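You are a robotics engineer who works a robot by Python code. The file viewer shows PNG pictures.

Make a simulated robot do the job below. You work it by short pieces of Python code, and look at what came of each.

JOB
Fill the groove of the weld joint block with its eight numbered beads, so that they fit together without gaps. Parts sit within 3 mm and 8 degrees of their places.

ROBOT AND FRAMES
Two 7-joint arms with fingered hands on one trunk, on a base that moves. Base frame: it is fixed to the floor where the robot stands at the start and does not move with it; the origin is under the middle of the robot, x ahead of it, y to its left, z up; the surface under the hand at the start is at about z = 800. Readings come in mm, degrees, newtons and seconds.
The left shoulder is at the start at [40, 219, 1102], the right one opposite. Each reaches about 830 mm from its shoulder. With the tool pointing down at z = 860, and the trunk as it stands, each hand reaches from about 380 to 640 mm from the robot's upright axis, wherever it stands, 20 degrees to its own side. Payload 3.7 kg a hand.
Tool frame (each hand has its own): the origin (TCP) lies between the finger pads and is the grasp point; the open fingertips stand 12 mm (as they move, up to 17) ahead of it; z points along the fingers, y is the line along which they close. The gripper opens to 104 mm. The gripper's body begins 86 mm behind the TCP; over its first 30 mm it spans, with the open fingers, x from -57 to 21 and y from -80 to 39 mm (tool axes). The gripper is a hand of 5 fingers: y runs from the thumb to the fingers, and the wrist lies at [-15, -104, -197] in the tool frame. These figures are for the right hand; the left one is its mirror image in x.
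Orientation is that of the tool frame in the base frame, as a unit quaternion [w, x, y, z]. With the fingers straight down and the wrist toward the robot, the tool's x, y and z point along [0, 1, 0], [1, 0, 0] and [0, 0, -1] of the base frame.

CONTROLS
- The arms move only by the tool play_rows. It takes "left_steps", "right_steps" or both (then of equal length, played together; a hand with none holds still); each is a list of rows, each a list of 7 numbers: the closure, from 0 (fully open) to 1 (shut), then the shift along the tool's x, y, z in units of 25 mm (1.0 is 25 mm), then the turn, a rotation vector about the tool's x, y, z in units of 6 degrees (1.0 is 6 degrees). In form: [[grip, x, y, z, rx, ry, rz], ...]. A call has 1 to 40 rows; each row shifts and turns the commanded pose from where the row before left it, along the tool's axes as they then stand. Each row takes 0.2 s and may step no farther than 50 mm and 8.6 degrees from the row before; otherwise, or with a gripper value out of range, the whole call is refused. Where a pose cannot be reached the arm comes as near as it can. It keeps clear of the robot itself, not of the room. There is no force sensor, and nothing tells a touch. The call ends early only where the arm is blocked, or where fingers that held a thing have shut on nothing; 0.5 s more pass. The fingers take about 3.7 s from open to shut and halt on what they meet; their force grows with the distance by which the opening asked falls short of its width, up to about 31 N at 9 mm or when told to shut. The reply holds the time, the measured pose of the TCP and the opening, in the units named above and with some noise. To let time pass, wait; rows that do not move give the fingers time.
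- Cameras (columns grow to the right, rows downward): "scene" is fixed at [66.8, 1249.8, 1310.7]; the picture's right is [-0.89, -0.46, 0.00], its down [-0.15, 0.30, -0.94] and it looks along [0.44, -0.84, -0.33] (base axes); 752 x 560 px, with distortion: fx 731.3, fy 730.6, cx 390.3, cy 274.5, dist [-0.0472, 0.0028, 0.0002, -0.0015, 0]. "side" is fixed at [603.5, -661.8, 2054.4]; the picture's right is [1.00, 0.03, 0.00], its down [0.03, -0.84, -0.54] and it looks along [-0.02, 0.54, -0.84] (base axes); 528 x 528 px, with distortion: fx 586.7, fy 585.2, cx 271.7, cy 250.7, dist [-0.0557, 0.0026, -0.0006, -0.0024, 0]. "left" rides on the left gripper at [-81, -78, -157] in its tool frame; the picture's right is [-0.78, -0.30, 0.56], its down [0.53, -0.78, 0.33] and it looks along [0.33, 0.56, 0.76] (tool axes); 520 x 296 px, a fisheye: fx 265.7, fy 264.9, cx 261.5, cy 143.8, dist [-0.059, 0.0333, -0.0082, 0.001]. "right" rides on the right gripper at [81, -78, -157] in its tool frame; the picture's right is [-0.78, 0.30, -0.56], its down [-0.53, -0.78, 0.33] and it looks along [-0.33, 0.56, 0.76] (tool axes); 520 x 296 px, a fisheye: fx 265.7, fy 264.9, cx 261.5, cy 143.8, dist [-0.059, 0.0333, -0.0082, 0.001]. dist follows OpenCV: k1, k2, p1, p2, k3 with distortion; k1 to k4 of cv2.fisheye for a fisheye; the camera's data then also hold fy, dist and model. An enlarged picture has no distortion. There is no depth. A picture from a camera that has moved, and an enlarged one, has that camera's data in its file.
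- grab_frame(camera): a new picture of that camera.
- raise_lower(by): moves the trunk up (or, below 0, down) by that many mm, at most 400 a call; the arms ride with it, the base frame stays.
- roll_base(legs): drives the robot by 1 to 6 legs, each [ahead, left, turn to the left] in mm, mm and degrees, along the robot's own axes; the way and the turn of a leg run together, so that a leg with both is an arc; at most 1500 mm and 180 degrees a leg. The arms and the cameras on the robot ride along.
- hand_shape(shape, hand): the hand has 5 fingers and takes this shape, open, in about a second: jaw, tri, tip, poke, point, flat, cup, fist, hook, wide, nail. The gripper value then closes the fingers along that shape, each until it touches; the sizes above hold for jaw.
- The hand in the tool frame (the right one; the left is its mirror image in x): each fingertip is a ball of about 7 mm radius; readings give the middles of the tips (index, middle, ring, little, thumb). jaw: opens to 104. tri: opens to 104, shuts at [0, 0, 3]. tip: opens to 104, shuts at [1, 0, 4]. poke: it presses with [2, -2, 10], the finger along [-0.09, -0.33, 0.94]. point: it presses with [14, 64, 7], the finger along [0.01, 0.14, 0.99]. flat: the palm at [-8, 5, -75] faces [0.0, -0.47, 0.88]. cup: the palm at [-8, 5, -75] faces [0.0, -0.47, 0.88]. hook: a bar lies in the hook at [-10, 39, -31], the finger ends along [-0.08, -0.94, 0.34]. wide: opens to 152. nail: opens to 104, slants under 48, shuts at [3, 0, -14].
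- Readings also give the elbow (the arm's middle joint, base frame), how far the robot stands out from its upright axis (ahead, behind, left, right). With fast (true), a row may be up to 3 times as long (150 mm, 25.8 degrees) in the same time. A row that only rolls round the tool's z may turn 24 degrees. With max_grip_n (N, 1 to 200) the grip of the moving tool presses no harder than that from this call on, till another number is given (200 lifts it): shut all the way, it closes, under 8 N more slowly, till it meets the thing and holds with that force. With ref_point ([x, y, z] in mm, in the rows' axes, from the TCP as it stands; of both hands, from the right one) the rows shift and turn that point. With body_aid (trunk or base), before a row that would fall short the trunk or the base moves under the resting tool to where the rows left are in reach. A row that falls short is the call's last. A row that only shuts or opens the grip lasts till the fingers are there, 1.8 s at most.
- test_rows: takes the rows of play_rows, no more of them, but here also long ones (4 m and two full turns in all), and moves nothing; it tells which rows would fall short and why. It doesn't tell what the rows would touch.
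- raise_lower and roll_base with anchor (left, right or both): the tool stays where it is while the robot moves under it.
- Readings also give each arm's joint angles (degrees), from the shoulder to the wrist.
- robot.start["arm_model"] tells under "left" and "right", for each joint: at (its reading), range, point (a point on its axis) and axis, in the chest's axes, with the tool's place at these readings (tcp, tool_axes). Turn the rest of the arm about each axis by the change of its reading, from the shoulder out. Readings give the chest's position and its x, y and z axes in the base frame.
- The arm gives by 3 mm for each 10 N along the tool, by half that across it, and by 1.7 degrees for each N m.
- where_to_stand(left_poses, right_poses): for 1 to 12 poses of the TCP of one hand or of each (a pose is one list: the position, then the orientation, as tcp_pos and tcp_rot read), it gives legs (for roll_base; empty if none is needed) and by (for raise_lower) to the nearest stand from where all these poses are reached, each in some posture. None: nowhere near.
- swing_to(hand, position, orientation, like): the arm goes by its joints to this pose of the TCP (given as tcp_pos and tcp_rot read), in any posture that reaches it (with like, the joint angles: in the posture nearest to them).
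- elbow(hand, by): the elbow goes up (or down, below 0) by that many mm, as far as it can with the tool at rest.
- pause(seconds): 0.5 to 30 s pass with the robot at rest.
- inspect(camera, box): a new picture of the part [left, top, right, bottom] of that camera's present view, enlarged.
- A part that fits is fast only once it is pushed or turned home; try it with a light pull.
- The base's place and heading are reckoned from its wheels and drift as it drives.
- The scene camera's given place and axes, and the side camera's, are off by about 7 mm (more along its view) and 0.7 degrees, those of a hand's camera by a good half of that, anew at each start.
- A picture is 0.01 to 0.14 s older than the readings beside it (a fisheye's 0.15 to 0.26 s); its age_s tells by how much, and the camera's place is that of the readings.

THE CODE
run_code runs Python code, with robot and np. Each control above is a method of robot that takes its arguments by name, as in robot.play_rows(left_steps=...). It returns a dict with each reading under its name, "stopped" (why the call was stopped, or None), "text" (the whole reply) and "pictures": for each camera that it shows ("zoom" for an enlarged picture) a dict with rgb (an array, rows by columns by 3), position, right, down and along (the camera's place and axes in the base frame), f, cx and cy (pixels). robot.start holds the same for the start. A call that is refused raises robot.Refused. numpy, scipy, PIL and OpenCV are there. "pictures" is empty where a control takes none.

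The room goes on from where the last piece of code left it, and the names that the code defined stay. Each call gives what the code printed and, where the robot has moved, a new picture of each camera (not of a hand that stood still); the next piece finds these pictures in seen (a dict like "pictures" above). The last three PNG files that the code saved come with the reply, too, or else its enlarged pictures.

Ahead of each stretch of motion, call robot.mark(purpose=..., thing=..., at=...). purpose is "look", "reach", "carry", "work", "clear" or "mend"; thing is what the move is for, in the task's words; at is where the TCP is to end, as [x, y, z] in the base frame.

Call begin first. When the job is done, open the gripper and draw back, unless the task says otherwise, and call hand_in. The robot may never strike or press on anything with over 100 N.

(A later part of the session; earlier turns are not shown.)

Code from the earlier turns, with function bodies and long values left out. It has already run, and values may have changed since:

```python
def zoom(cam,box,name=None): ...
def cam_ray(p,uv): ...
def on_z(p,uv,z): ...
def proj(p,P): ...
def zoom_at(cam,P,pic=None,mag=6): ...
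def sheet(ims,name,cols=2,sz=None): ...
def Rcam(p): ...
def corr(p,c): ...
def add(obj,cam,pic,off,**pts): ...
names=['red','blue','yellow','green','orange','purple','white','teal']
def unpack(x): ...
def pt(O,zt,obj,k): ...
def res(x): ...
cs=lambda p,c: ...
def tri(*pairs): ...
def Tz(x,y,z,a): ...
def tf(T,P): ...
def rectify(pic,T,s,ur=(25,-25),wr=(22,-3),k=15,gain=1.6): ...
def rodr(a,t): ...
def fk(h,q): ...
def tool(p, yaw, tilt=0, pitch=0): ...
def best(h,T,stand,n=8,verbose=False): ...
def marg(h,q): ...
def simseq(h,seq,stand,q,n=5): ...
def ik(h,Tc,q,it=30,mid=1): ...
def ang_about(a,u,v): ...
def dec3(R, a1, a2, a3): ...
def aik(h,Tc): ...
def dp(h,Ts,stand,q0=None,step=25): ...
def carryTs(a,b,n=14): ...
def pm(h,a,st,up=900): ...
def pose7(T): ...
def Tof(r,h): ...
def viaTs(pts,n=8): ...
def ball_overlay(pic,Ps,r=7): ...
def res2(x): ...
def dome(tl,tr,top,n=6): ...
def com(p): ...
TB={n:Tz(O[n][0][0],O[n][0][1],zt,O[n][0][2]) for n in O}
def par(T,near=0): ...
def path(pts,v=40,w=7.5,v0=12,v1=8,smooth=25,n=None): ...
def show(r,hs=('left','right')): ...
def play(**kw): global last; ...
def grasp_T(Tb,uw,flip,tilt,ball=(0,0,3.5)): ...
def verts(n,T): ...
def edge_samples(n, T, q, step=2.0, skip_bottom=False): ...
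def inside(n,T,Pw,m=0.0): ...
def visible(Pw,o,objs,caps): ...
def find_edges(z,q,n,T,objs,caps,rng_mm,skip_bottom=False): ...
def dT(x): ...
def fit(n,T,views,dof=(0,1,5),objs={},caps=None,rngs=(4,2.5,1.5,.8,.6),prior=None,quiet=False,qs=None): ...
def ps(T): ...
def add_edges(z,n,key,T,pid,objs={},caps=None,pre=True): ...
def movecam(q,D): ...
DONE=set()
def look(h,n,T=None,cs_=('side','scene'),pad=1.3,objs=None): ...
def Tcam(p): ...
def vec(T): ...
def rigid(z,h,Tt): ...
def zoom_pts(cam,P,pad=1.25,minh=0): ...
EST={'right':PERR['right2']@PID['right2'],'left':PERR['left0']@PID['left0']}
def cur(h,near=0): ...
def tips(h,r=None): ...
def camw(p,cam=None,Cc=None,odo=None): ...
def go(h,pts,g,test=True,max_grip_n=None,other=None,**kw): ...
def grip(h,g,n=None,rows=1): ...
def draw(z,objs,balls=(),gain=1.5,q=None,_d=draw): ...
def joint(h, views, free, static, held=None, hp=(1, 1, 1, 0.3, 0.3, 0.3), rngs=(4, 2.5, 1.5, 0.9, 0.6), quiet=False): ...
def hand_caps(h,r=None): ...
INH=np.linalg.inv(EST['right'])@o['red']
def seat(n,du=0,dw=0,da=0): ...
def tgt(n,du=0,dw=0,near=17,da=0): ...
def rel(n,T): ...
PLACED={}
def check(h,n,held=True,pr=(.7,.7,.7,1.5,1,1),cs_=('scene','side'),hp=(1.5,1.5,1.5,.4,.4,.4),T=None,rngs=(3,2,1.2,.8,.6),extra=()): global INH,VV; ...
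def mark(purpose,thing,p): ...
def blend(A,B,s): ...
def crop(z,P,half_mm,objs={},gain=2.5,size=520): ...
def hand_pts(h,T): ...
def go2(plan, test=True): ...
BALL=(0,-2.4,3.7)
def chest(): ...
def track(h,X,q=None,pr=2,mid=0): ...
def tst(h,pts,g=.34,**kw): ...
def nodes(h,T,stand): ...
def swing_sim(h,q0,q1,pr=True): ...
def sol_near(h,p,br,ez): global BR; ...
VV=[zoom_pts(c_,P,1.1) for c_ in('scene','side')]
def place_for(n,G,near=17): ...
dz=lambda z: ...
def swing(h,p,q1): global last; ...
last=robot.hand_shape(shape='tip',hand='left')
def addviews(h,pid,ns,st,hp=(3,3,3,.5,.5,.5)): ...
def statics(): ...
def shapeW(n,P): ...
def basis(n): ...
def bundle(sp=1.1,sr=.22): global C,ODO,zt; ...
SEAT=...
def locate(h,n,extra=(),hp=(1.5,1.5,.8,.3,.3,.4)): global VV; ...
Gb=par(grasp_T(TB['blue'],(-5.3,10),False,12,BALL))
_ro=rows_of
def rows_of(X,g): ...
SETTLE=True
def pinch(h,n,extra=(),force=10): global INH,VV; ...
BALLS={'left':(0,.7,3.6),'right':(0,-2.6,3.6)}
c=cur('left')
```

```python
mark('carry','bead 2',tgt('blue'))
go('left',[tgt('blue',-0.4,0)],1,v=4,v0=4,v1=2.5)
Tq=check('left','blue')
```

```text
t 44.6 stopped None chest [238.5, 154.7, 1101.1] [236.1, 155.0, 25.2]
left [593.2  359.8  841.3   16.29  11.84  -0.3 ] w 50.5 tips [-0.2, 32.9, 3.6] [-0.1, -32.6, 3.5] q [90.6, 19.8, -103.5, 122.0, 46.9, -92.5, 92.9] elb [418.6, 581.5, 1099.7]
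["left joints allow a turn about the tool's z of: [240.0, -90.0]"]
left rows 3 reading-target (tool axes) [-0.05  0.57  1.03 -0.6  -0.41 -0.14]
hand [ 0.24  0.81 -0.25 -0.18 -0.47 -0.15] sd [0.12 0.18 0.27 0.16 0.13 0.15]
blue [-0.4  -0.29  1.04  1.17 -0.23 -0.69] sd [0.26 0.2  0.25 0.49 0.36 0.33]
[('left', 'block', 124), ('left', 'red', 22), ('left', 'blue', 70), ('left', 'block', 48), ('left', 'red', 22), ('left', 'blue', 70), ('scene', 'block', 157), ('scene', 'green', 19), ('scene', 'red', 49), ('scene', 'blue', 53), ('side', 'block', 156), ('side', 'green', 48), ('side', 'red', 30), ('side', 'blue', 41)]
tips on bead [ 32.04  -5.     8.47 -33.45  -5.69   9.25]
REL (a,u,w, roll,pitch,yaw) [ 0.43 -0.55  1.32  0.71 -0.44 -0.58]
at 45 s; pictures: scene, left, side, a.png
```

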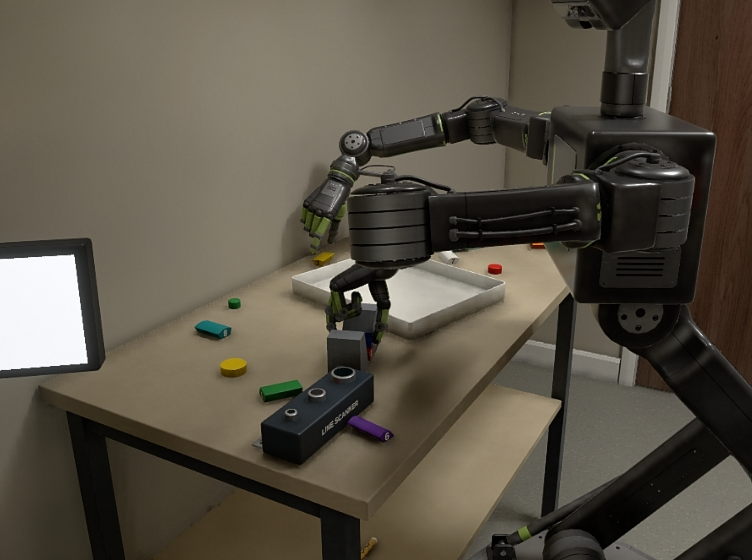

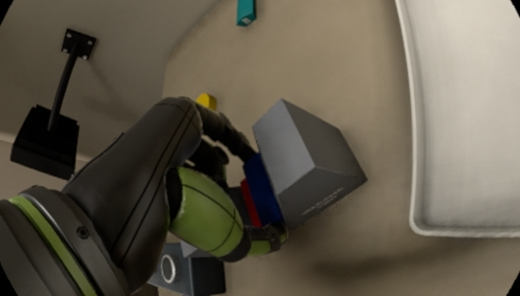

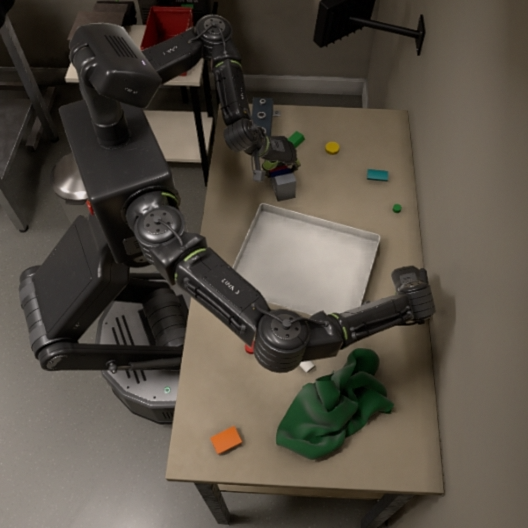

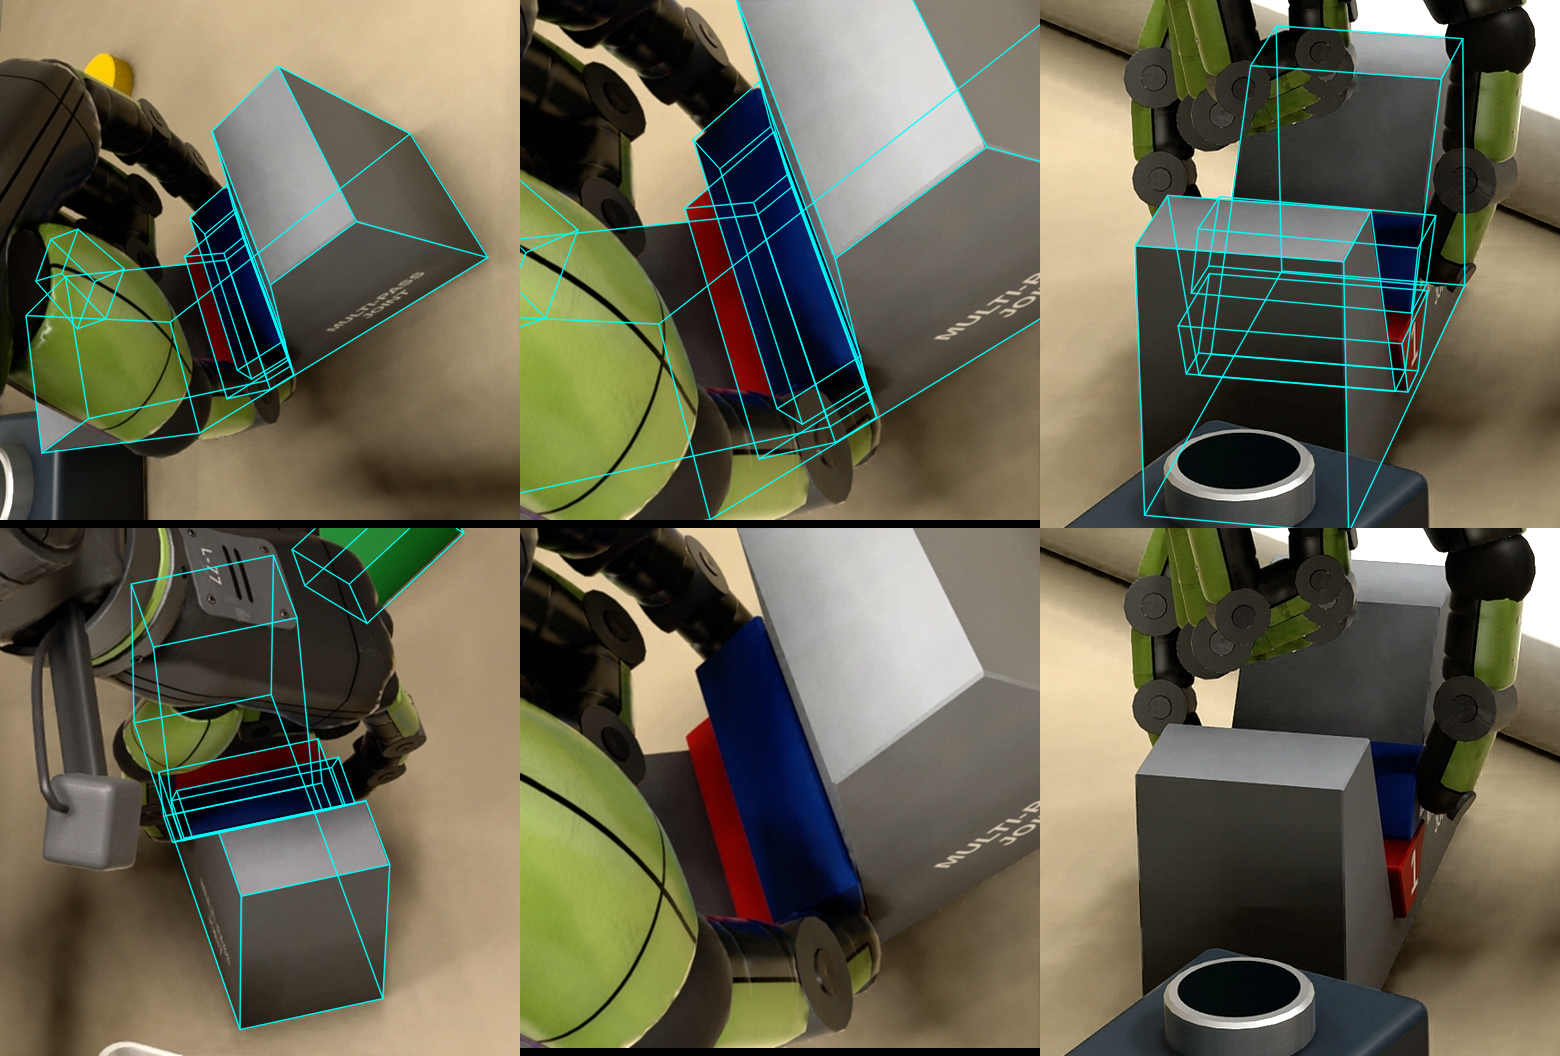

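```python
mark('clear','bead 2',cur('left')+dz(70))
grip('left',0.34)
Tq=check('left','blue',held=False,pr=(1,1,1,2,1,1))
def ends(h,n,Tq,s=-28):
    P=tf(TB['block'],(s,SEAT[n][0],SEAT[n][1]+4))[0]
    a=zoom_pts('scene',[P],minh=20);b=zoom_pts(h,[P],minh=44);c=zoom_pts('side',[P],minh=14);ob=dict(PLACED);ob[n]=Tq;ob['block']=TB['block']
    sheet([crop(z,P,26) for z in(a,b,c)]+[crop(z,P,26,ob) for z in(a,b,c)],'b.png',cols=3)
ends('left','blue',Tq)
```

```text
t 45.9 stopped None chest [238.8, 154.7, 1101.1] [236.1, 155.0, 25.1]
left [594.   360.1  840.3   16.29  11.84  -0.3 ] w 68.5 tips [0.1, 42.5, 4.2] [0.3, -41.2, 2.9] q [90.5, 19.8, -103.6, 122.0, 46.7, -92.5, 93.0] elb [418.6, 581.5, 1099.7]
["left joints allow a turn about the tool's z of: [240.0, -90.0]"]
hand [-0.57  0.02  1.27 -0.   -0.23  0.08] sd [0.13 0.19 0.29 0.15 0.12 0.14]
blue [ 0.44 -0.64  1.31  0.85 -0.11 -0.35] sd [0.13 0.12 0.14 0.53 0.34 0.34]
[('left', 'block', 117), ('left', 'red', 44), ('left', 'blue', 87), ('left', 'block', 41), ('left', 'red', 40), ('left', 'blue', 88), ('scene', 'block', 165), ('scene', 'green', 19), ('scene', 'red', 49), ('scene', 'blue', 81), ('side', 'block', 153), ('side', 'green', 47), ('side', 'red', 35), ('side', 'blue', 73)]
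REL (a,u,w, roll,pitch,yaw) [ 0.44 -0.64  1.31  0.85 -0.11 -0.35]
at 46 s; pictures: scene, left, side, a.png, b.png
```

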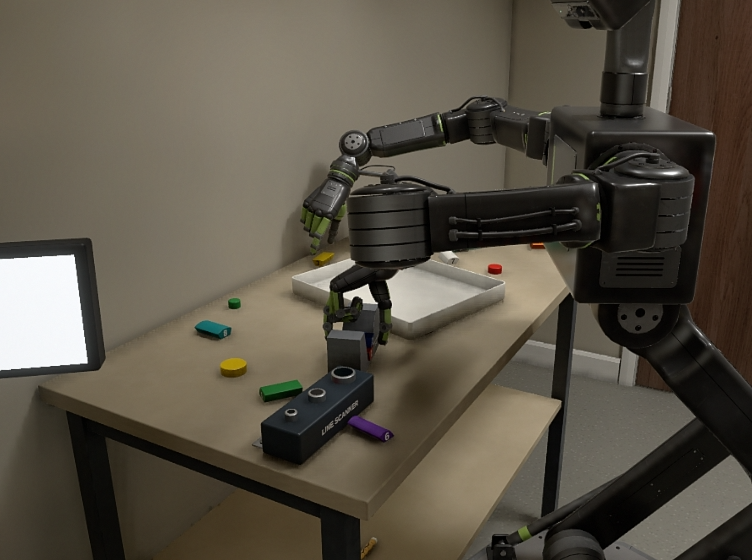

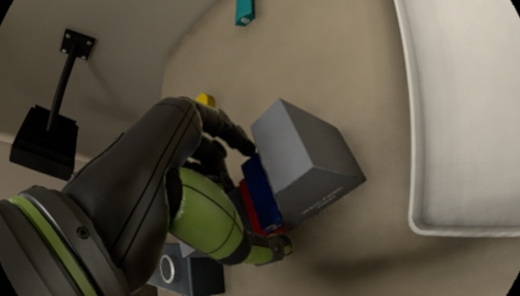

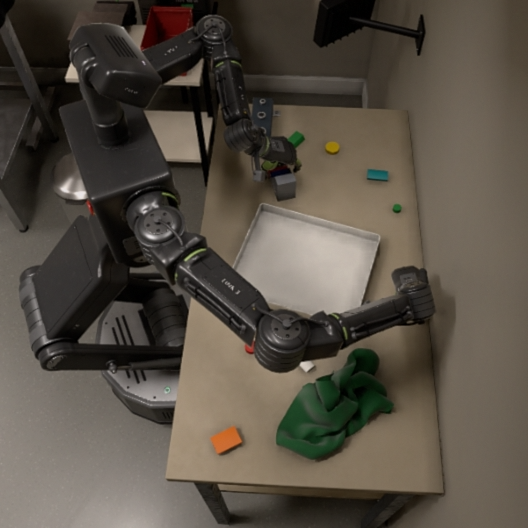

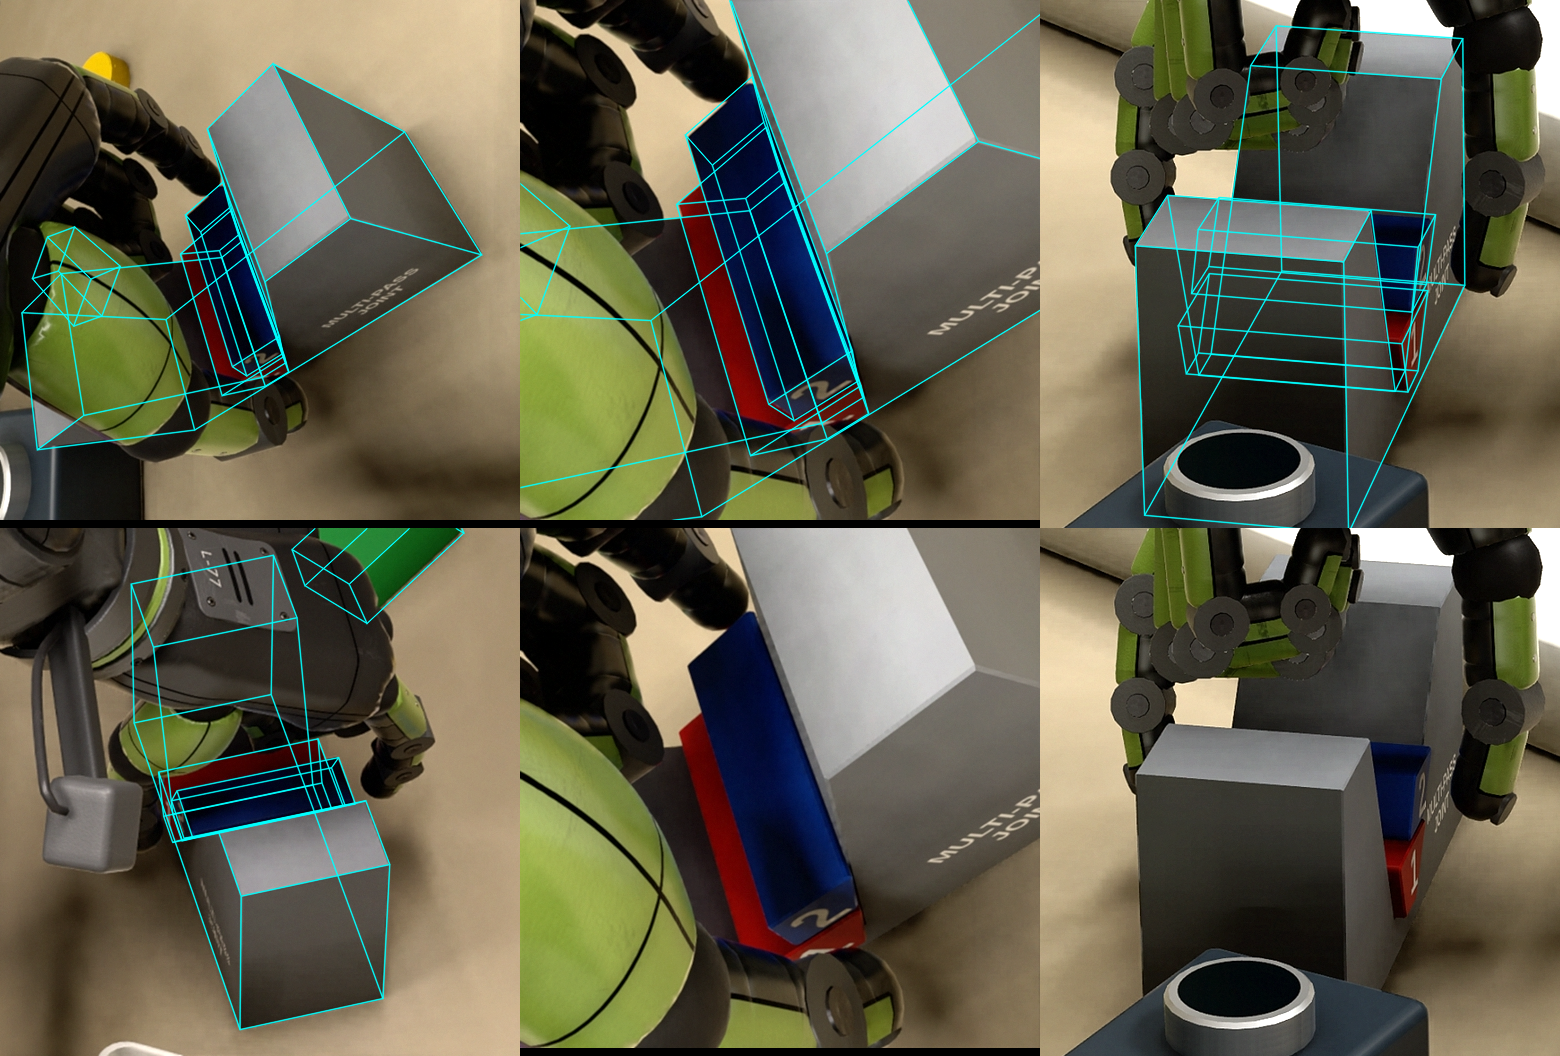

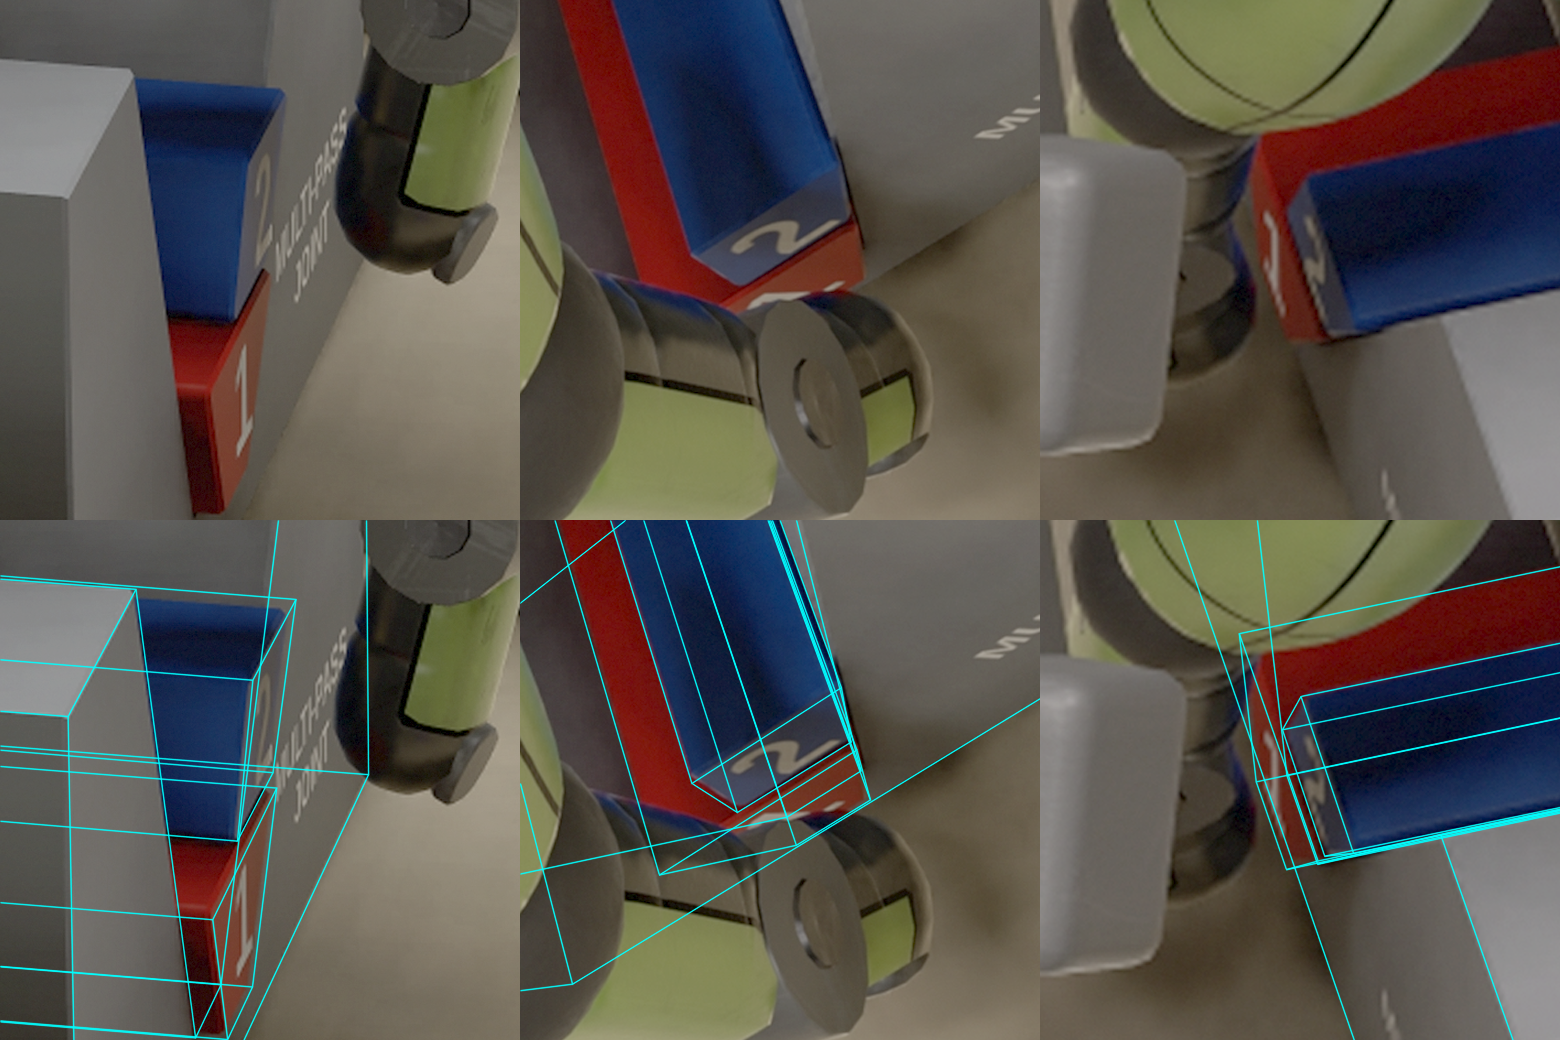

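```python
PLACED['blue']=Tq
SEAT={'red':(10.85,11.9,0),'blue':(-1.1,28.8,0),'yellow':(15.95,28.8,180),'green':(15.6,43.7,0),'orange':(-11.2,43.7,0),'purple':(-22.4,58.6,180),'white':(0.0,58.6,0),'teal':(24.15,58.6,180)}
PLACED['red']=seat('red')
e0=par(EST['right']);locate('right','yellow',hp=(1,1,.6,.2,.2,.3));print(e0,par(EST['right']))
Gy=par(grasp_T(TB['yellow'],(0.3,10),True,-15,BALLS['right']));print(Gy)
WL=np.array([690,600,950,25,15,0.]);c=cur('left')
mark('reach','bead 3',Gy)
go2({'left':([c+dz(85),WL],0.34,0,dict(v0=7,smooth=14)),'right':([Gy],0.34,8,dict(v=10,v0=8,v1=4))})
EST['right']=tool(Gy[:3],*Gy[3:])
b=locate('right','yellow',hp=(1,1,.6,.2,.2,.3))
```

```text
hand [ 0.19  0.81 -0.25 -0.02  0.03 -0.03] sd [0.21 0.22 0.44 0.19 0.19 0.22]
[('right', 'yellow', 159)]
tips on bead [-46.59  -1.05  38.27  36.21  -0.31  39.04]
[884.7  -14.48 842.94  96.93 -14.97  -0.22] [884.36 -13.71 843.14  96.96 -14.93  -0.23]
[885.15 -16.71 814.76  96.66 -15.     0.  ]
rows 13 hand gap 335 every row is in reach
t 49.3 stopped None chest [238.9, 155.7, 1100.6] [236.1, 155.0, 25.2]
left [699.5  600.1  951.7   24.56  15.36  -0.1 ] w 68.5 tips [0.1, 42.5, 4.2] [0.3, -41.2, 2.9] q [100.0, 35.7, -96.5, 88.4, 59.7, -77.4, 50.9] elb [347.2, 639.7, 1148.2]
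right [891.   -20.8  813.6   95.93 -15.18   0.21] w 71.0 tips [0.7, 40.9, 3.7] [0.2, -41.9, 2.7] q [88.0, 70.6, -105.1, 72.8, 132.2, -52.3, -92.0] elb [601.7, -238.3, 1092.8]
["left joints allow a turn about the tool's z of: [100.0, -110.0]", "right joints allow a turn about the tool's z of: [30.0, -110.0]"]
left reading-target [ 1.65 -0.46 -1.27 -0.03  0.38 -0.22]
right reading-target [-2.02 -1.22  2.01  0.21 -0.16  0.06]
hand [-0.27 -0.06 -0.16 -0.    0.02 -0.04] sd [0.24 0.3  0.45 0.19 0.19 0.23]
[('right', 'yellow', 142)]
tips on bead [-43.44  -0.16   9.94  39.36   0.12  11.05]
at 49 s; pictures: scene, right, left, side, a.png
```

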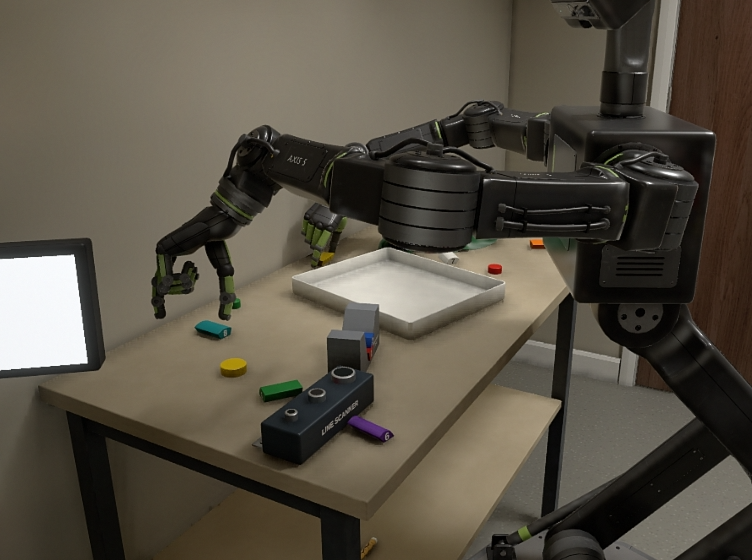

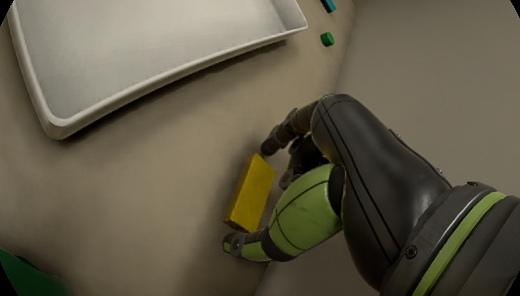

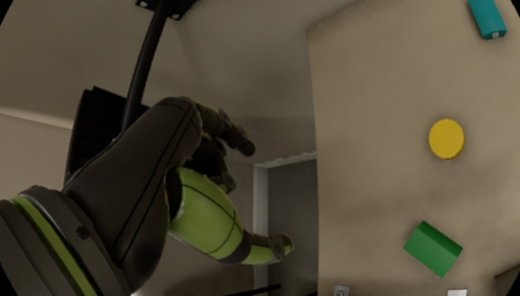

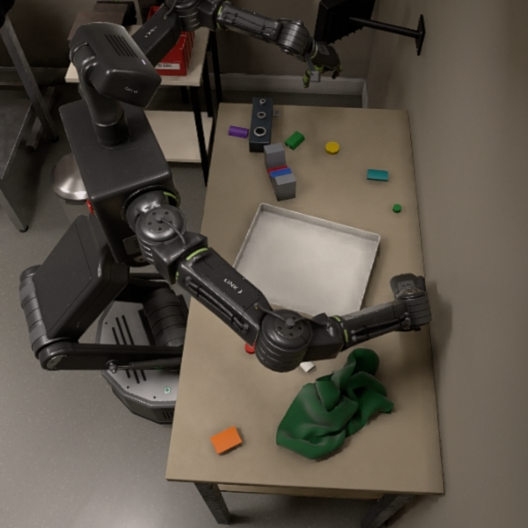

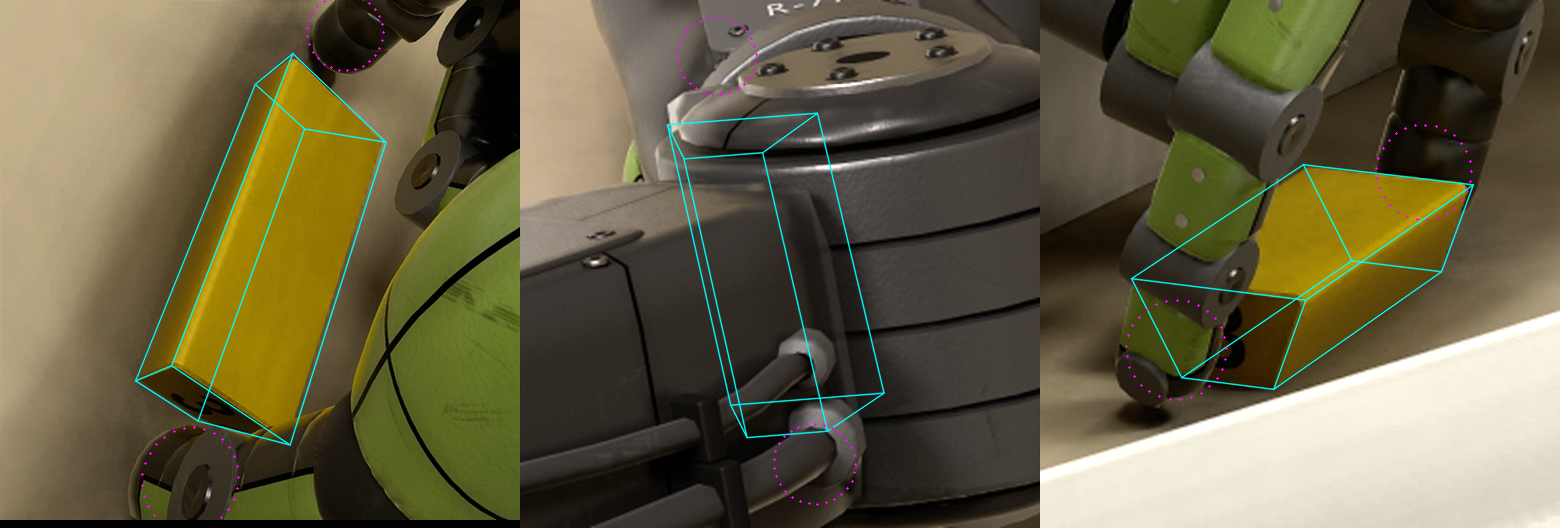

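```python
def pinch(h,n,extra=(),force=10,cs_=('side','scene')):
    global INH,VV
    grip(h,1,force);DONE.add(n);s=statics();P=np.r_[verts(n,TB[n]),tips(h)]
    VV=[zoom_pts(c,P,1.2) for c in(h,)+tuple(cs_)]+[zoom_pts(h,e,1.2) for e in extra]
    o=joint(h,VV,{n:(TB[n],[2,.5,.3,1,.5,1.])},s,hp=(.5,.5,.5,.2,.2,.2),rngs=(3,2,1.2,.8,.6))
    INH=np.linalg.inv(EST[h])@o[n];print('tips on bead',tf(np.linalg.inv(o[n]),tips(h)).ravel())
    sheet([draw(z,o,tips(h),gain=1.8)[:528,(z['rgb'].shape[1]-520)//2:][:,:520] for z in VV[:3]],'c.png',cols=3)
    e=vec(np.linalg.inv(TB[n])@o[n]);return 45<last[h+'_width']<57 and np.abs(e[1:3]).max()<2 and np.abs(e[3:]).max()<4
if pinch('right','yellow',cs_=('scene',)):
    c=cur('right',90);mark('carry','bead 3',tgt('yellow'))
    if go('right',[c+[-4,0,85,0,0,0],tgt('yellow',-1,68),tgt('yellow',-1,13)],1,v0=5,v=38,v1=5,smooth=11):
        Tq=check('right','yellow',cs_=('scene',),rngs=(4,3,2,1.2,.8,.6),extra=['green'])
```

```text
t 51.0 stopped None chest [239.0, 155.6, 1100.6] [236.1, 155.0, 25.2]
right [891.   -20.8  813.5   95.93 -15.18   0.21] w 50.3 tips [0.2, 30.6, 4.3] [-0.2, -34.8, 3.1] q [88.0, 70.6, -105.1, 72.8, 132.2, -52.3, -92.0] elb [601.7, -238.3, 1092.8]
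["right joints allow a turn about the tool's z of: [30.0, -110.0]"]
hand [-0.1  -0.09 -0.03  0.01  0.01 -0.01] sd [0.25 0.44 0.41 0.2  0.2  0.18]
yellow [-0.95 -0.03  0.03  0.78  0.05  0.02] sd [0.42 0.22 0.18 0.48 0.37 0.34]
[('right', 'yellow', 122), ('scene', 'yellow', 103)]
tips on bead [-32.1    0.64   9.46  33.3    0.76  10.81]
t 56.6 stopped None chest [238.1, 158.3, 1097.1] [236.1, 155.0, 25.1]
right [591.1  381.6  854.4   16.   -14.34   0.13] w 50.2 tips [0.9, 31.1, 3.7] [0.3, -34.7, 2.8] q [89.5, -2.2, -98.3, 99.1, 57.2, -106.5, 103.6] elb [637.4, 137.5, 1093.2]
["right joints allow a turn about the tool's z of: [60.0, -190.0]"]
right rows 21 reading-target (tool axes) [-0.01  1.88  2.53  0.14 -0.13  0.26]
hand [ 0.57  2.22  0.17  0.14 -0.23  0.23] sd [0.09 0.12 0.23 0.13 0.12 0.05]
yellow [-0.52 -0.28 -0.35 -1.27 -0.77 -0.66] sd [0.32 0.4  0.44 0.62 0.56 0.44]
[('right', 'block', 181), ('right', 'red', 32), ('right', 'blue', 15), ('right', 'yellow', 72), ('right', 'block', 89), ('right', 'red', 25), ('right', 'blue', 15), ('right', 'yellow', 66), ('scene', 'block', 162), ('scene', 'green', 19), ('scene', 'red', 37), ('scene', 'blue', 13), ('scene', 'yellow', 20), ('right', 'green', 91)]
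tips on bead [-32.04  -0.33  10.64  33.76   0.8   10.88]
REL (a,u,w, roll,pitch,yaw) [ 3.2  -0.39 11.74  1.01  0.86 -0.99]
at 57 s; pictures: scene, right, side, c.png, a.png
```

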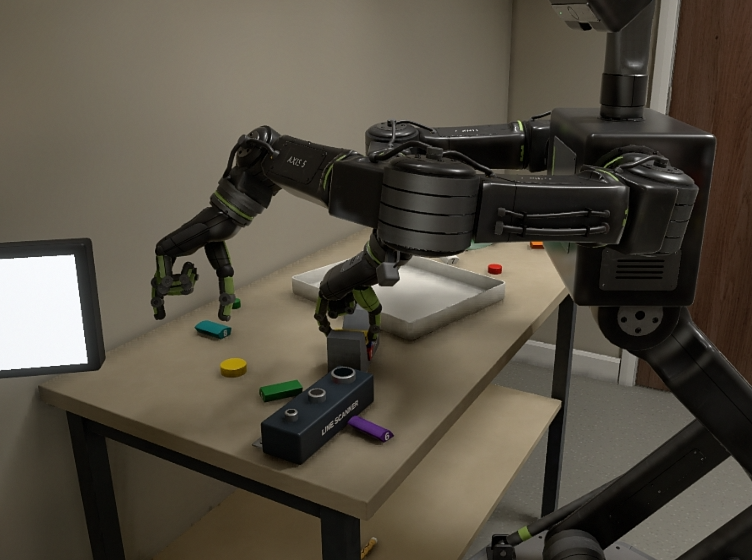

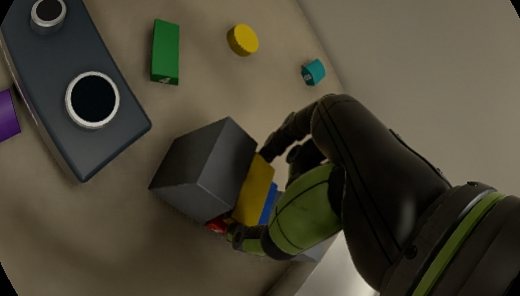

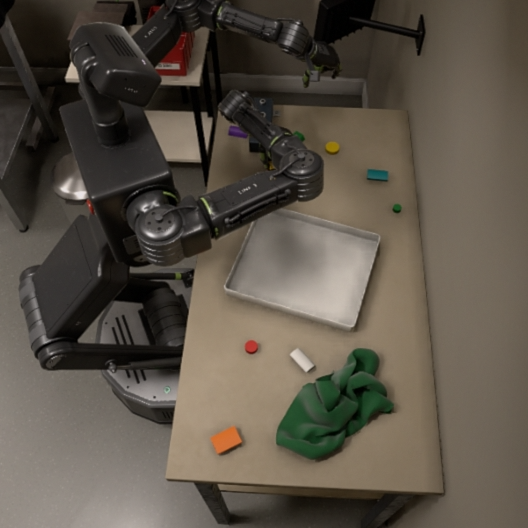

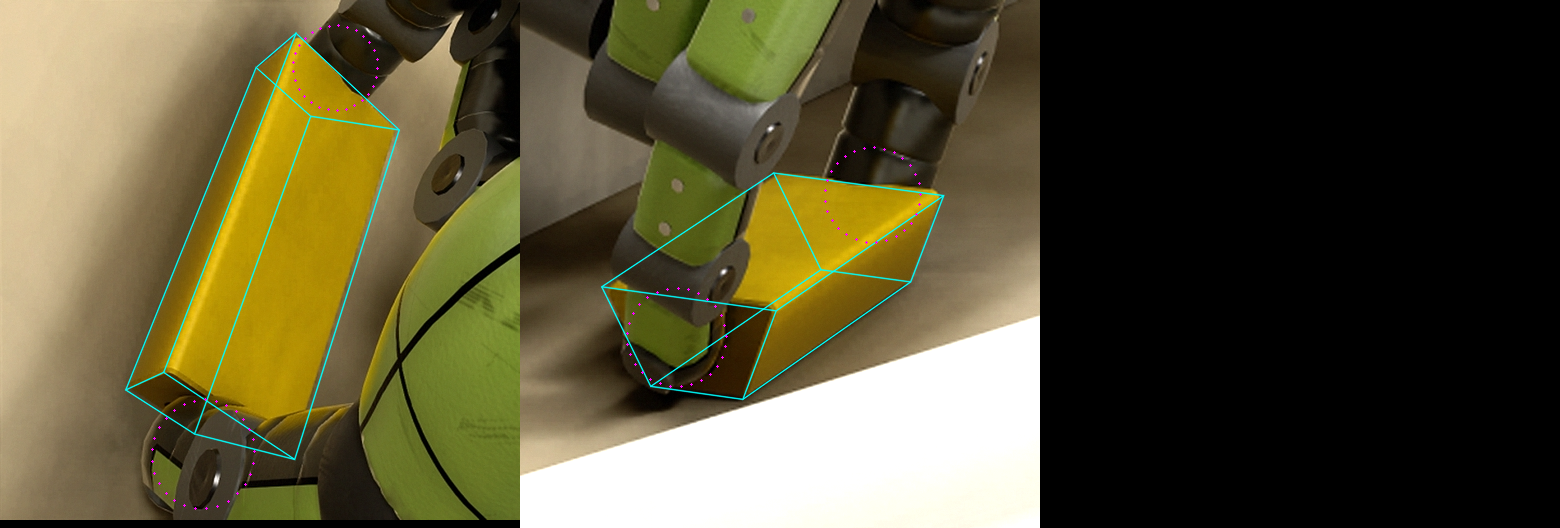

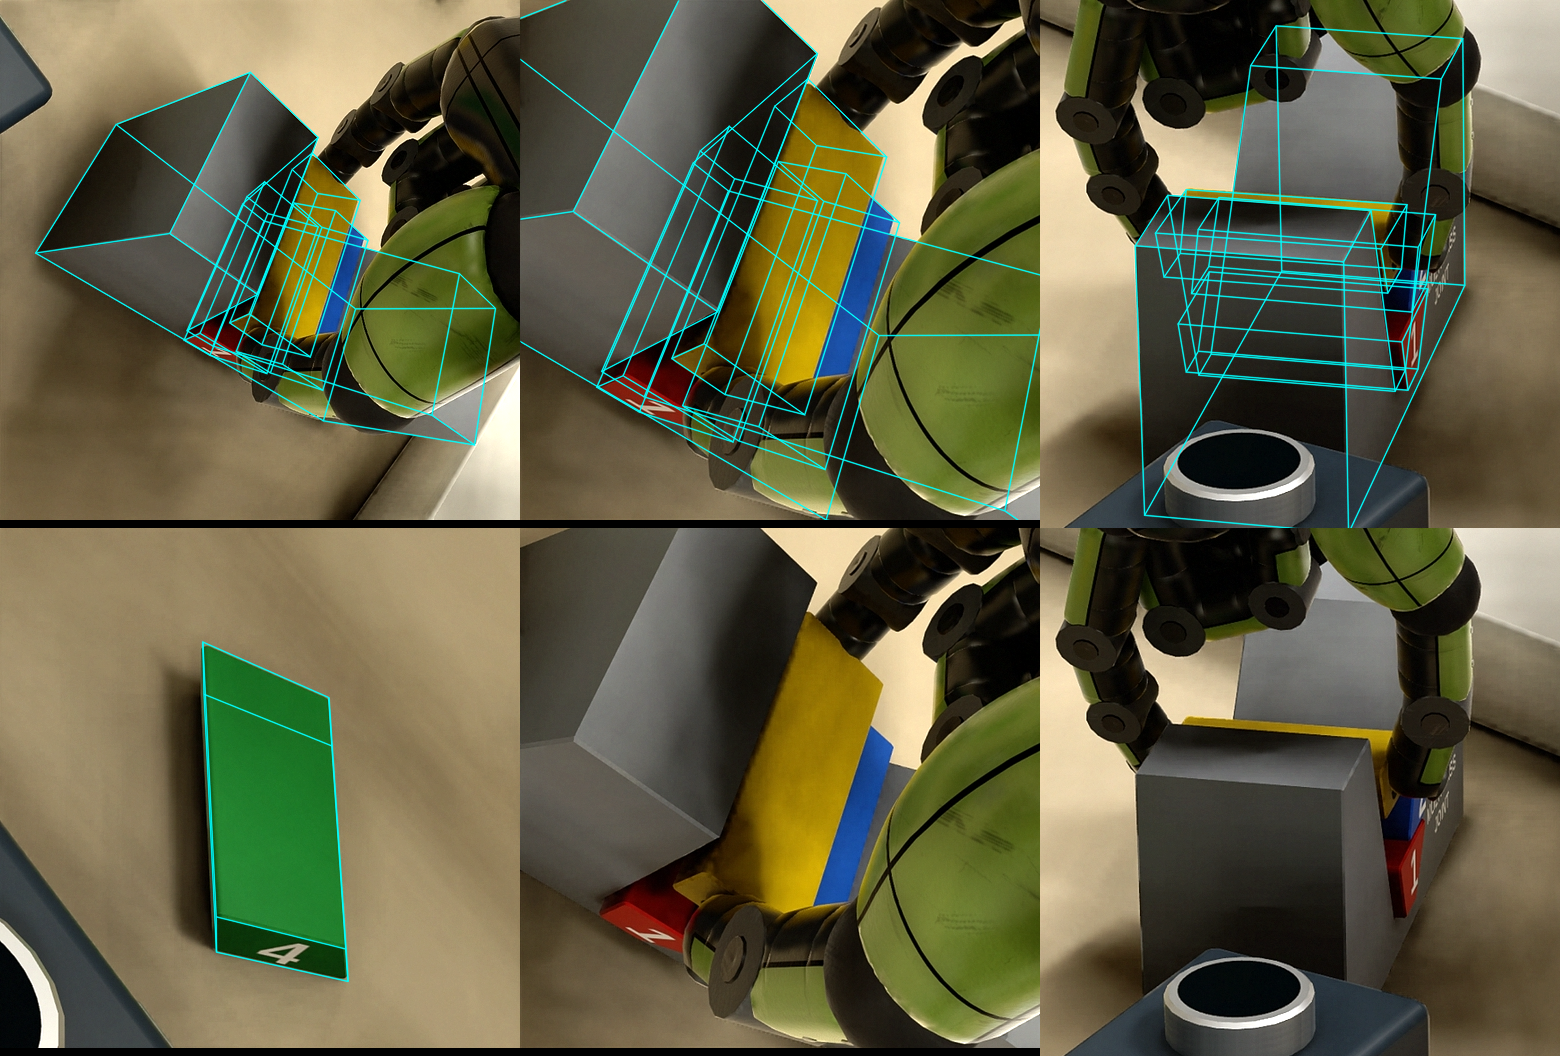

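```python
mark('carry','bead 3',tgt('yellow'))
go('right',[tgt('yellow',-.4,7),tgt('yellow',0,0.2)],1,v=4.5,v0=4.5,v1=2.5,smooth=1)
Tq=check('right','yellow',cs_=('scene',),extra=['green'])
ends('right','yellow',Tq)
```

```text
t 57.7 stopped None chest [236.3, 158.6, 1099.9] [236.1, 155.0, 25.2]
right [588.1  382.5  842.6   16.78 -15.34  -0.95] w 49.8 tips [0.9, 31.1, 3.7] [-0.2, -33.9, 3.4] q [85.1, -2.9, -97.7, 98.8, 51.9, -108.9, 102.0] elb [633.9, 140.2, 1073.6]
["right joints allow a turn about the tool's z of: [60.0, -190.0]"]
right rows 3 reading-target (tool axes) [ 0.68 -0.16  1.69 -0.23  0.15 -0.06]
hand [-0.71  1.05  0.6  -0.16  0.15  0.09] sd [0.08 0.11 0.22 0.11 0.1  0.05]
yellow [-0.04  0.16  0.1   0.64 -0.2  -0.07] sd [0.31 0.41 0.43 1.18 0.58 0.44]
[('right', 'block', 172), ('right', 'teal', 15), ('right', 'red', 21), ('right', 'blue', 30), ('right', 'yellow', 42), ('right', 'block', 78), ('right', 'red', 23), ('right', 'blue', 15), ('right', 'yellow', 41), ('scene', 'block', 143), ('scene', 'green', 19), ('scene', 'red', 31), ('scene', 'blue', 26), ('scene', 'yellow', 18), ('right', 'green', 134)]
tips on bead [-31.99  -0.5   10.67  33.     1.34  10.22]
REL (a,u,w, roll,pitch,yaw) [ 1.13 -0.97 -0.08 -0.49  0.03 -0.12]
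at 58 s; pictures: scene, right, side, a.png, b.png
```

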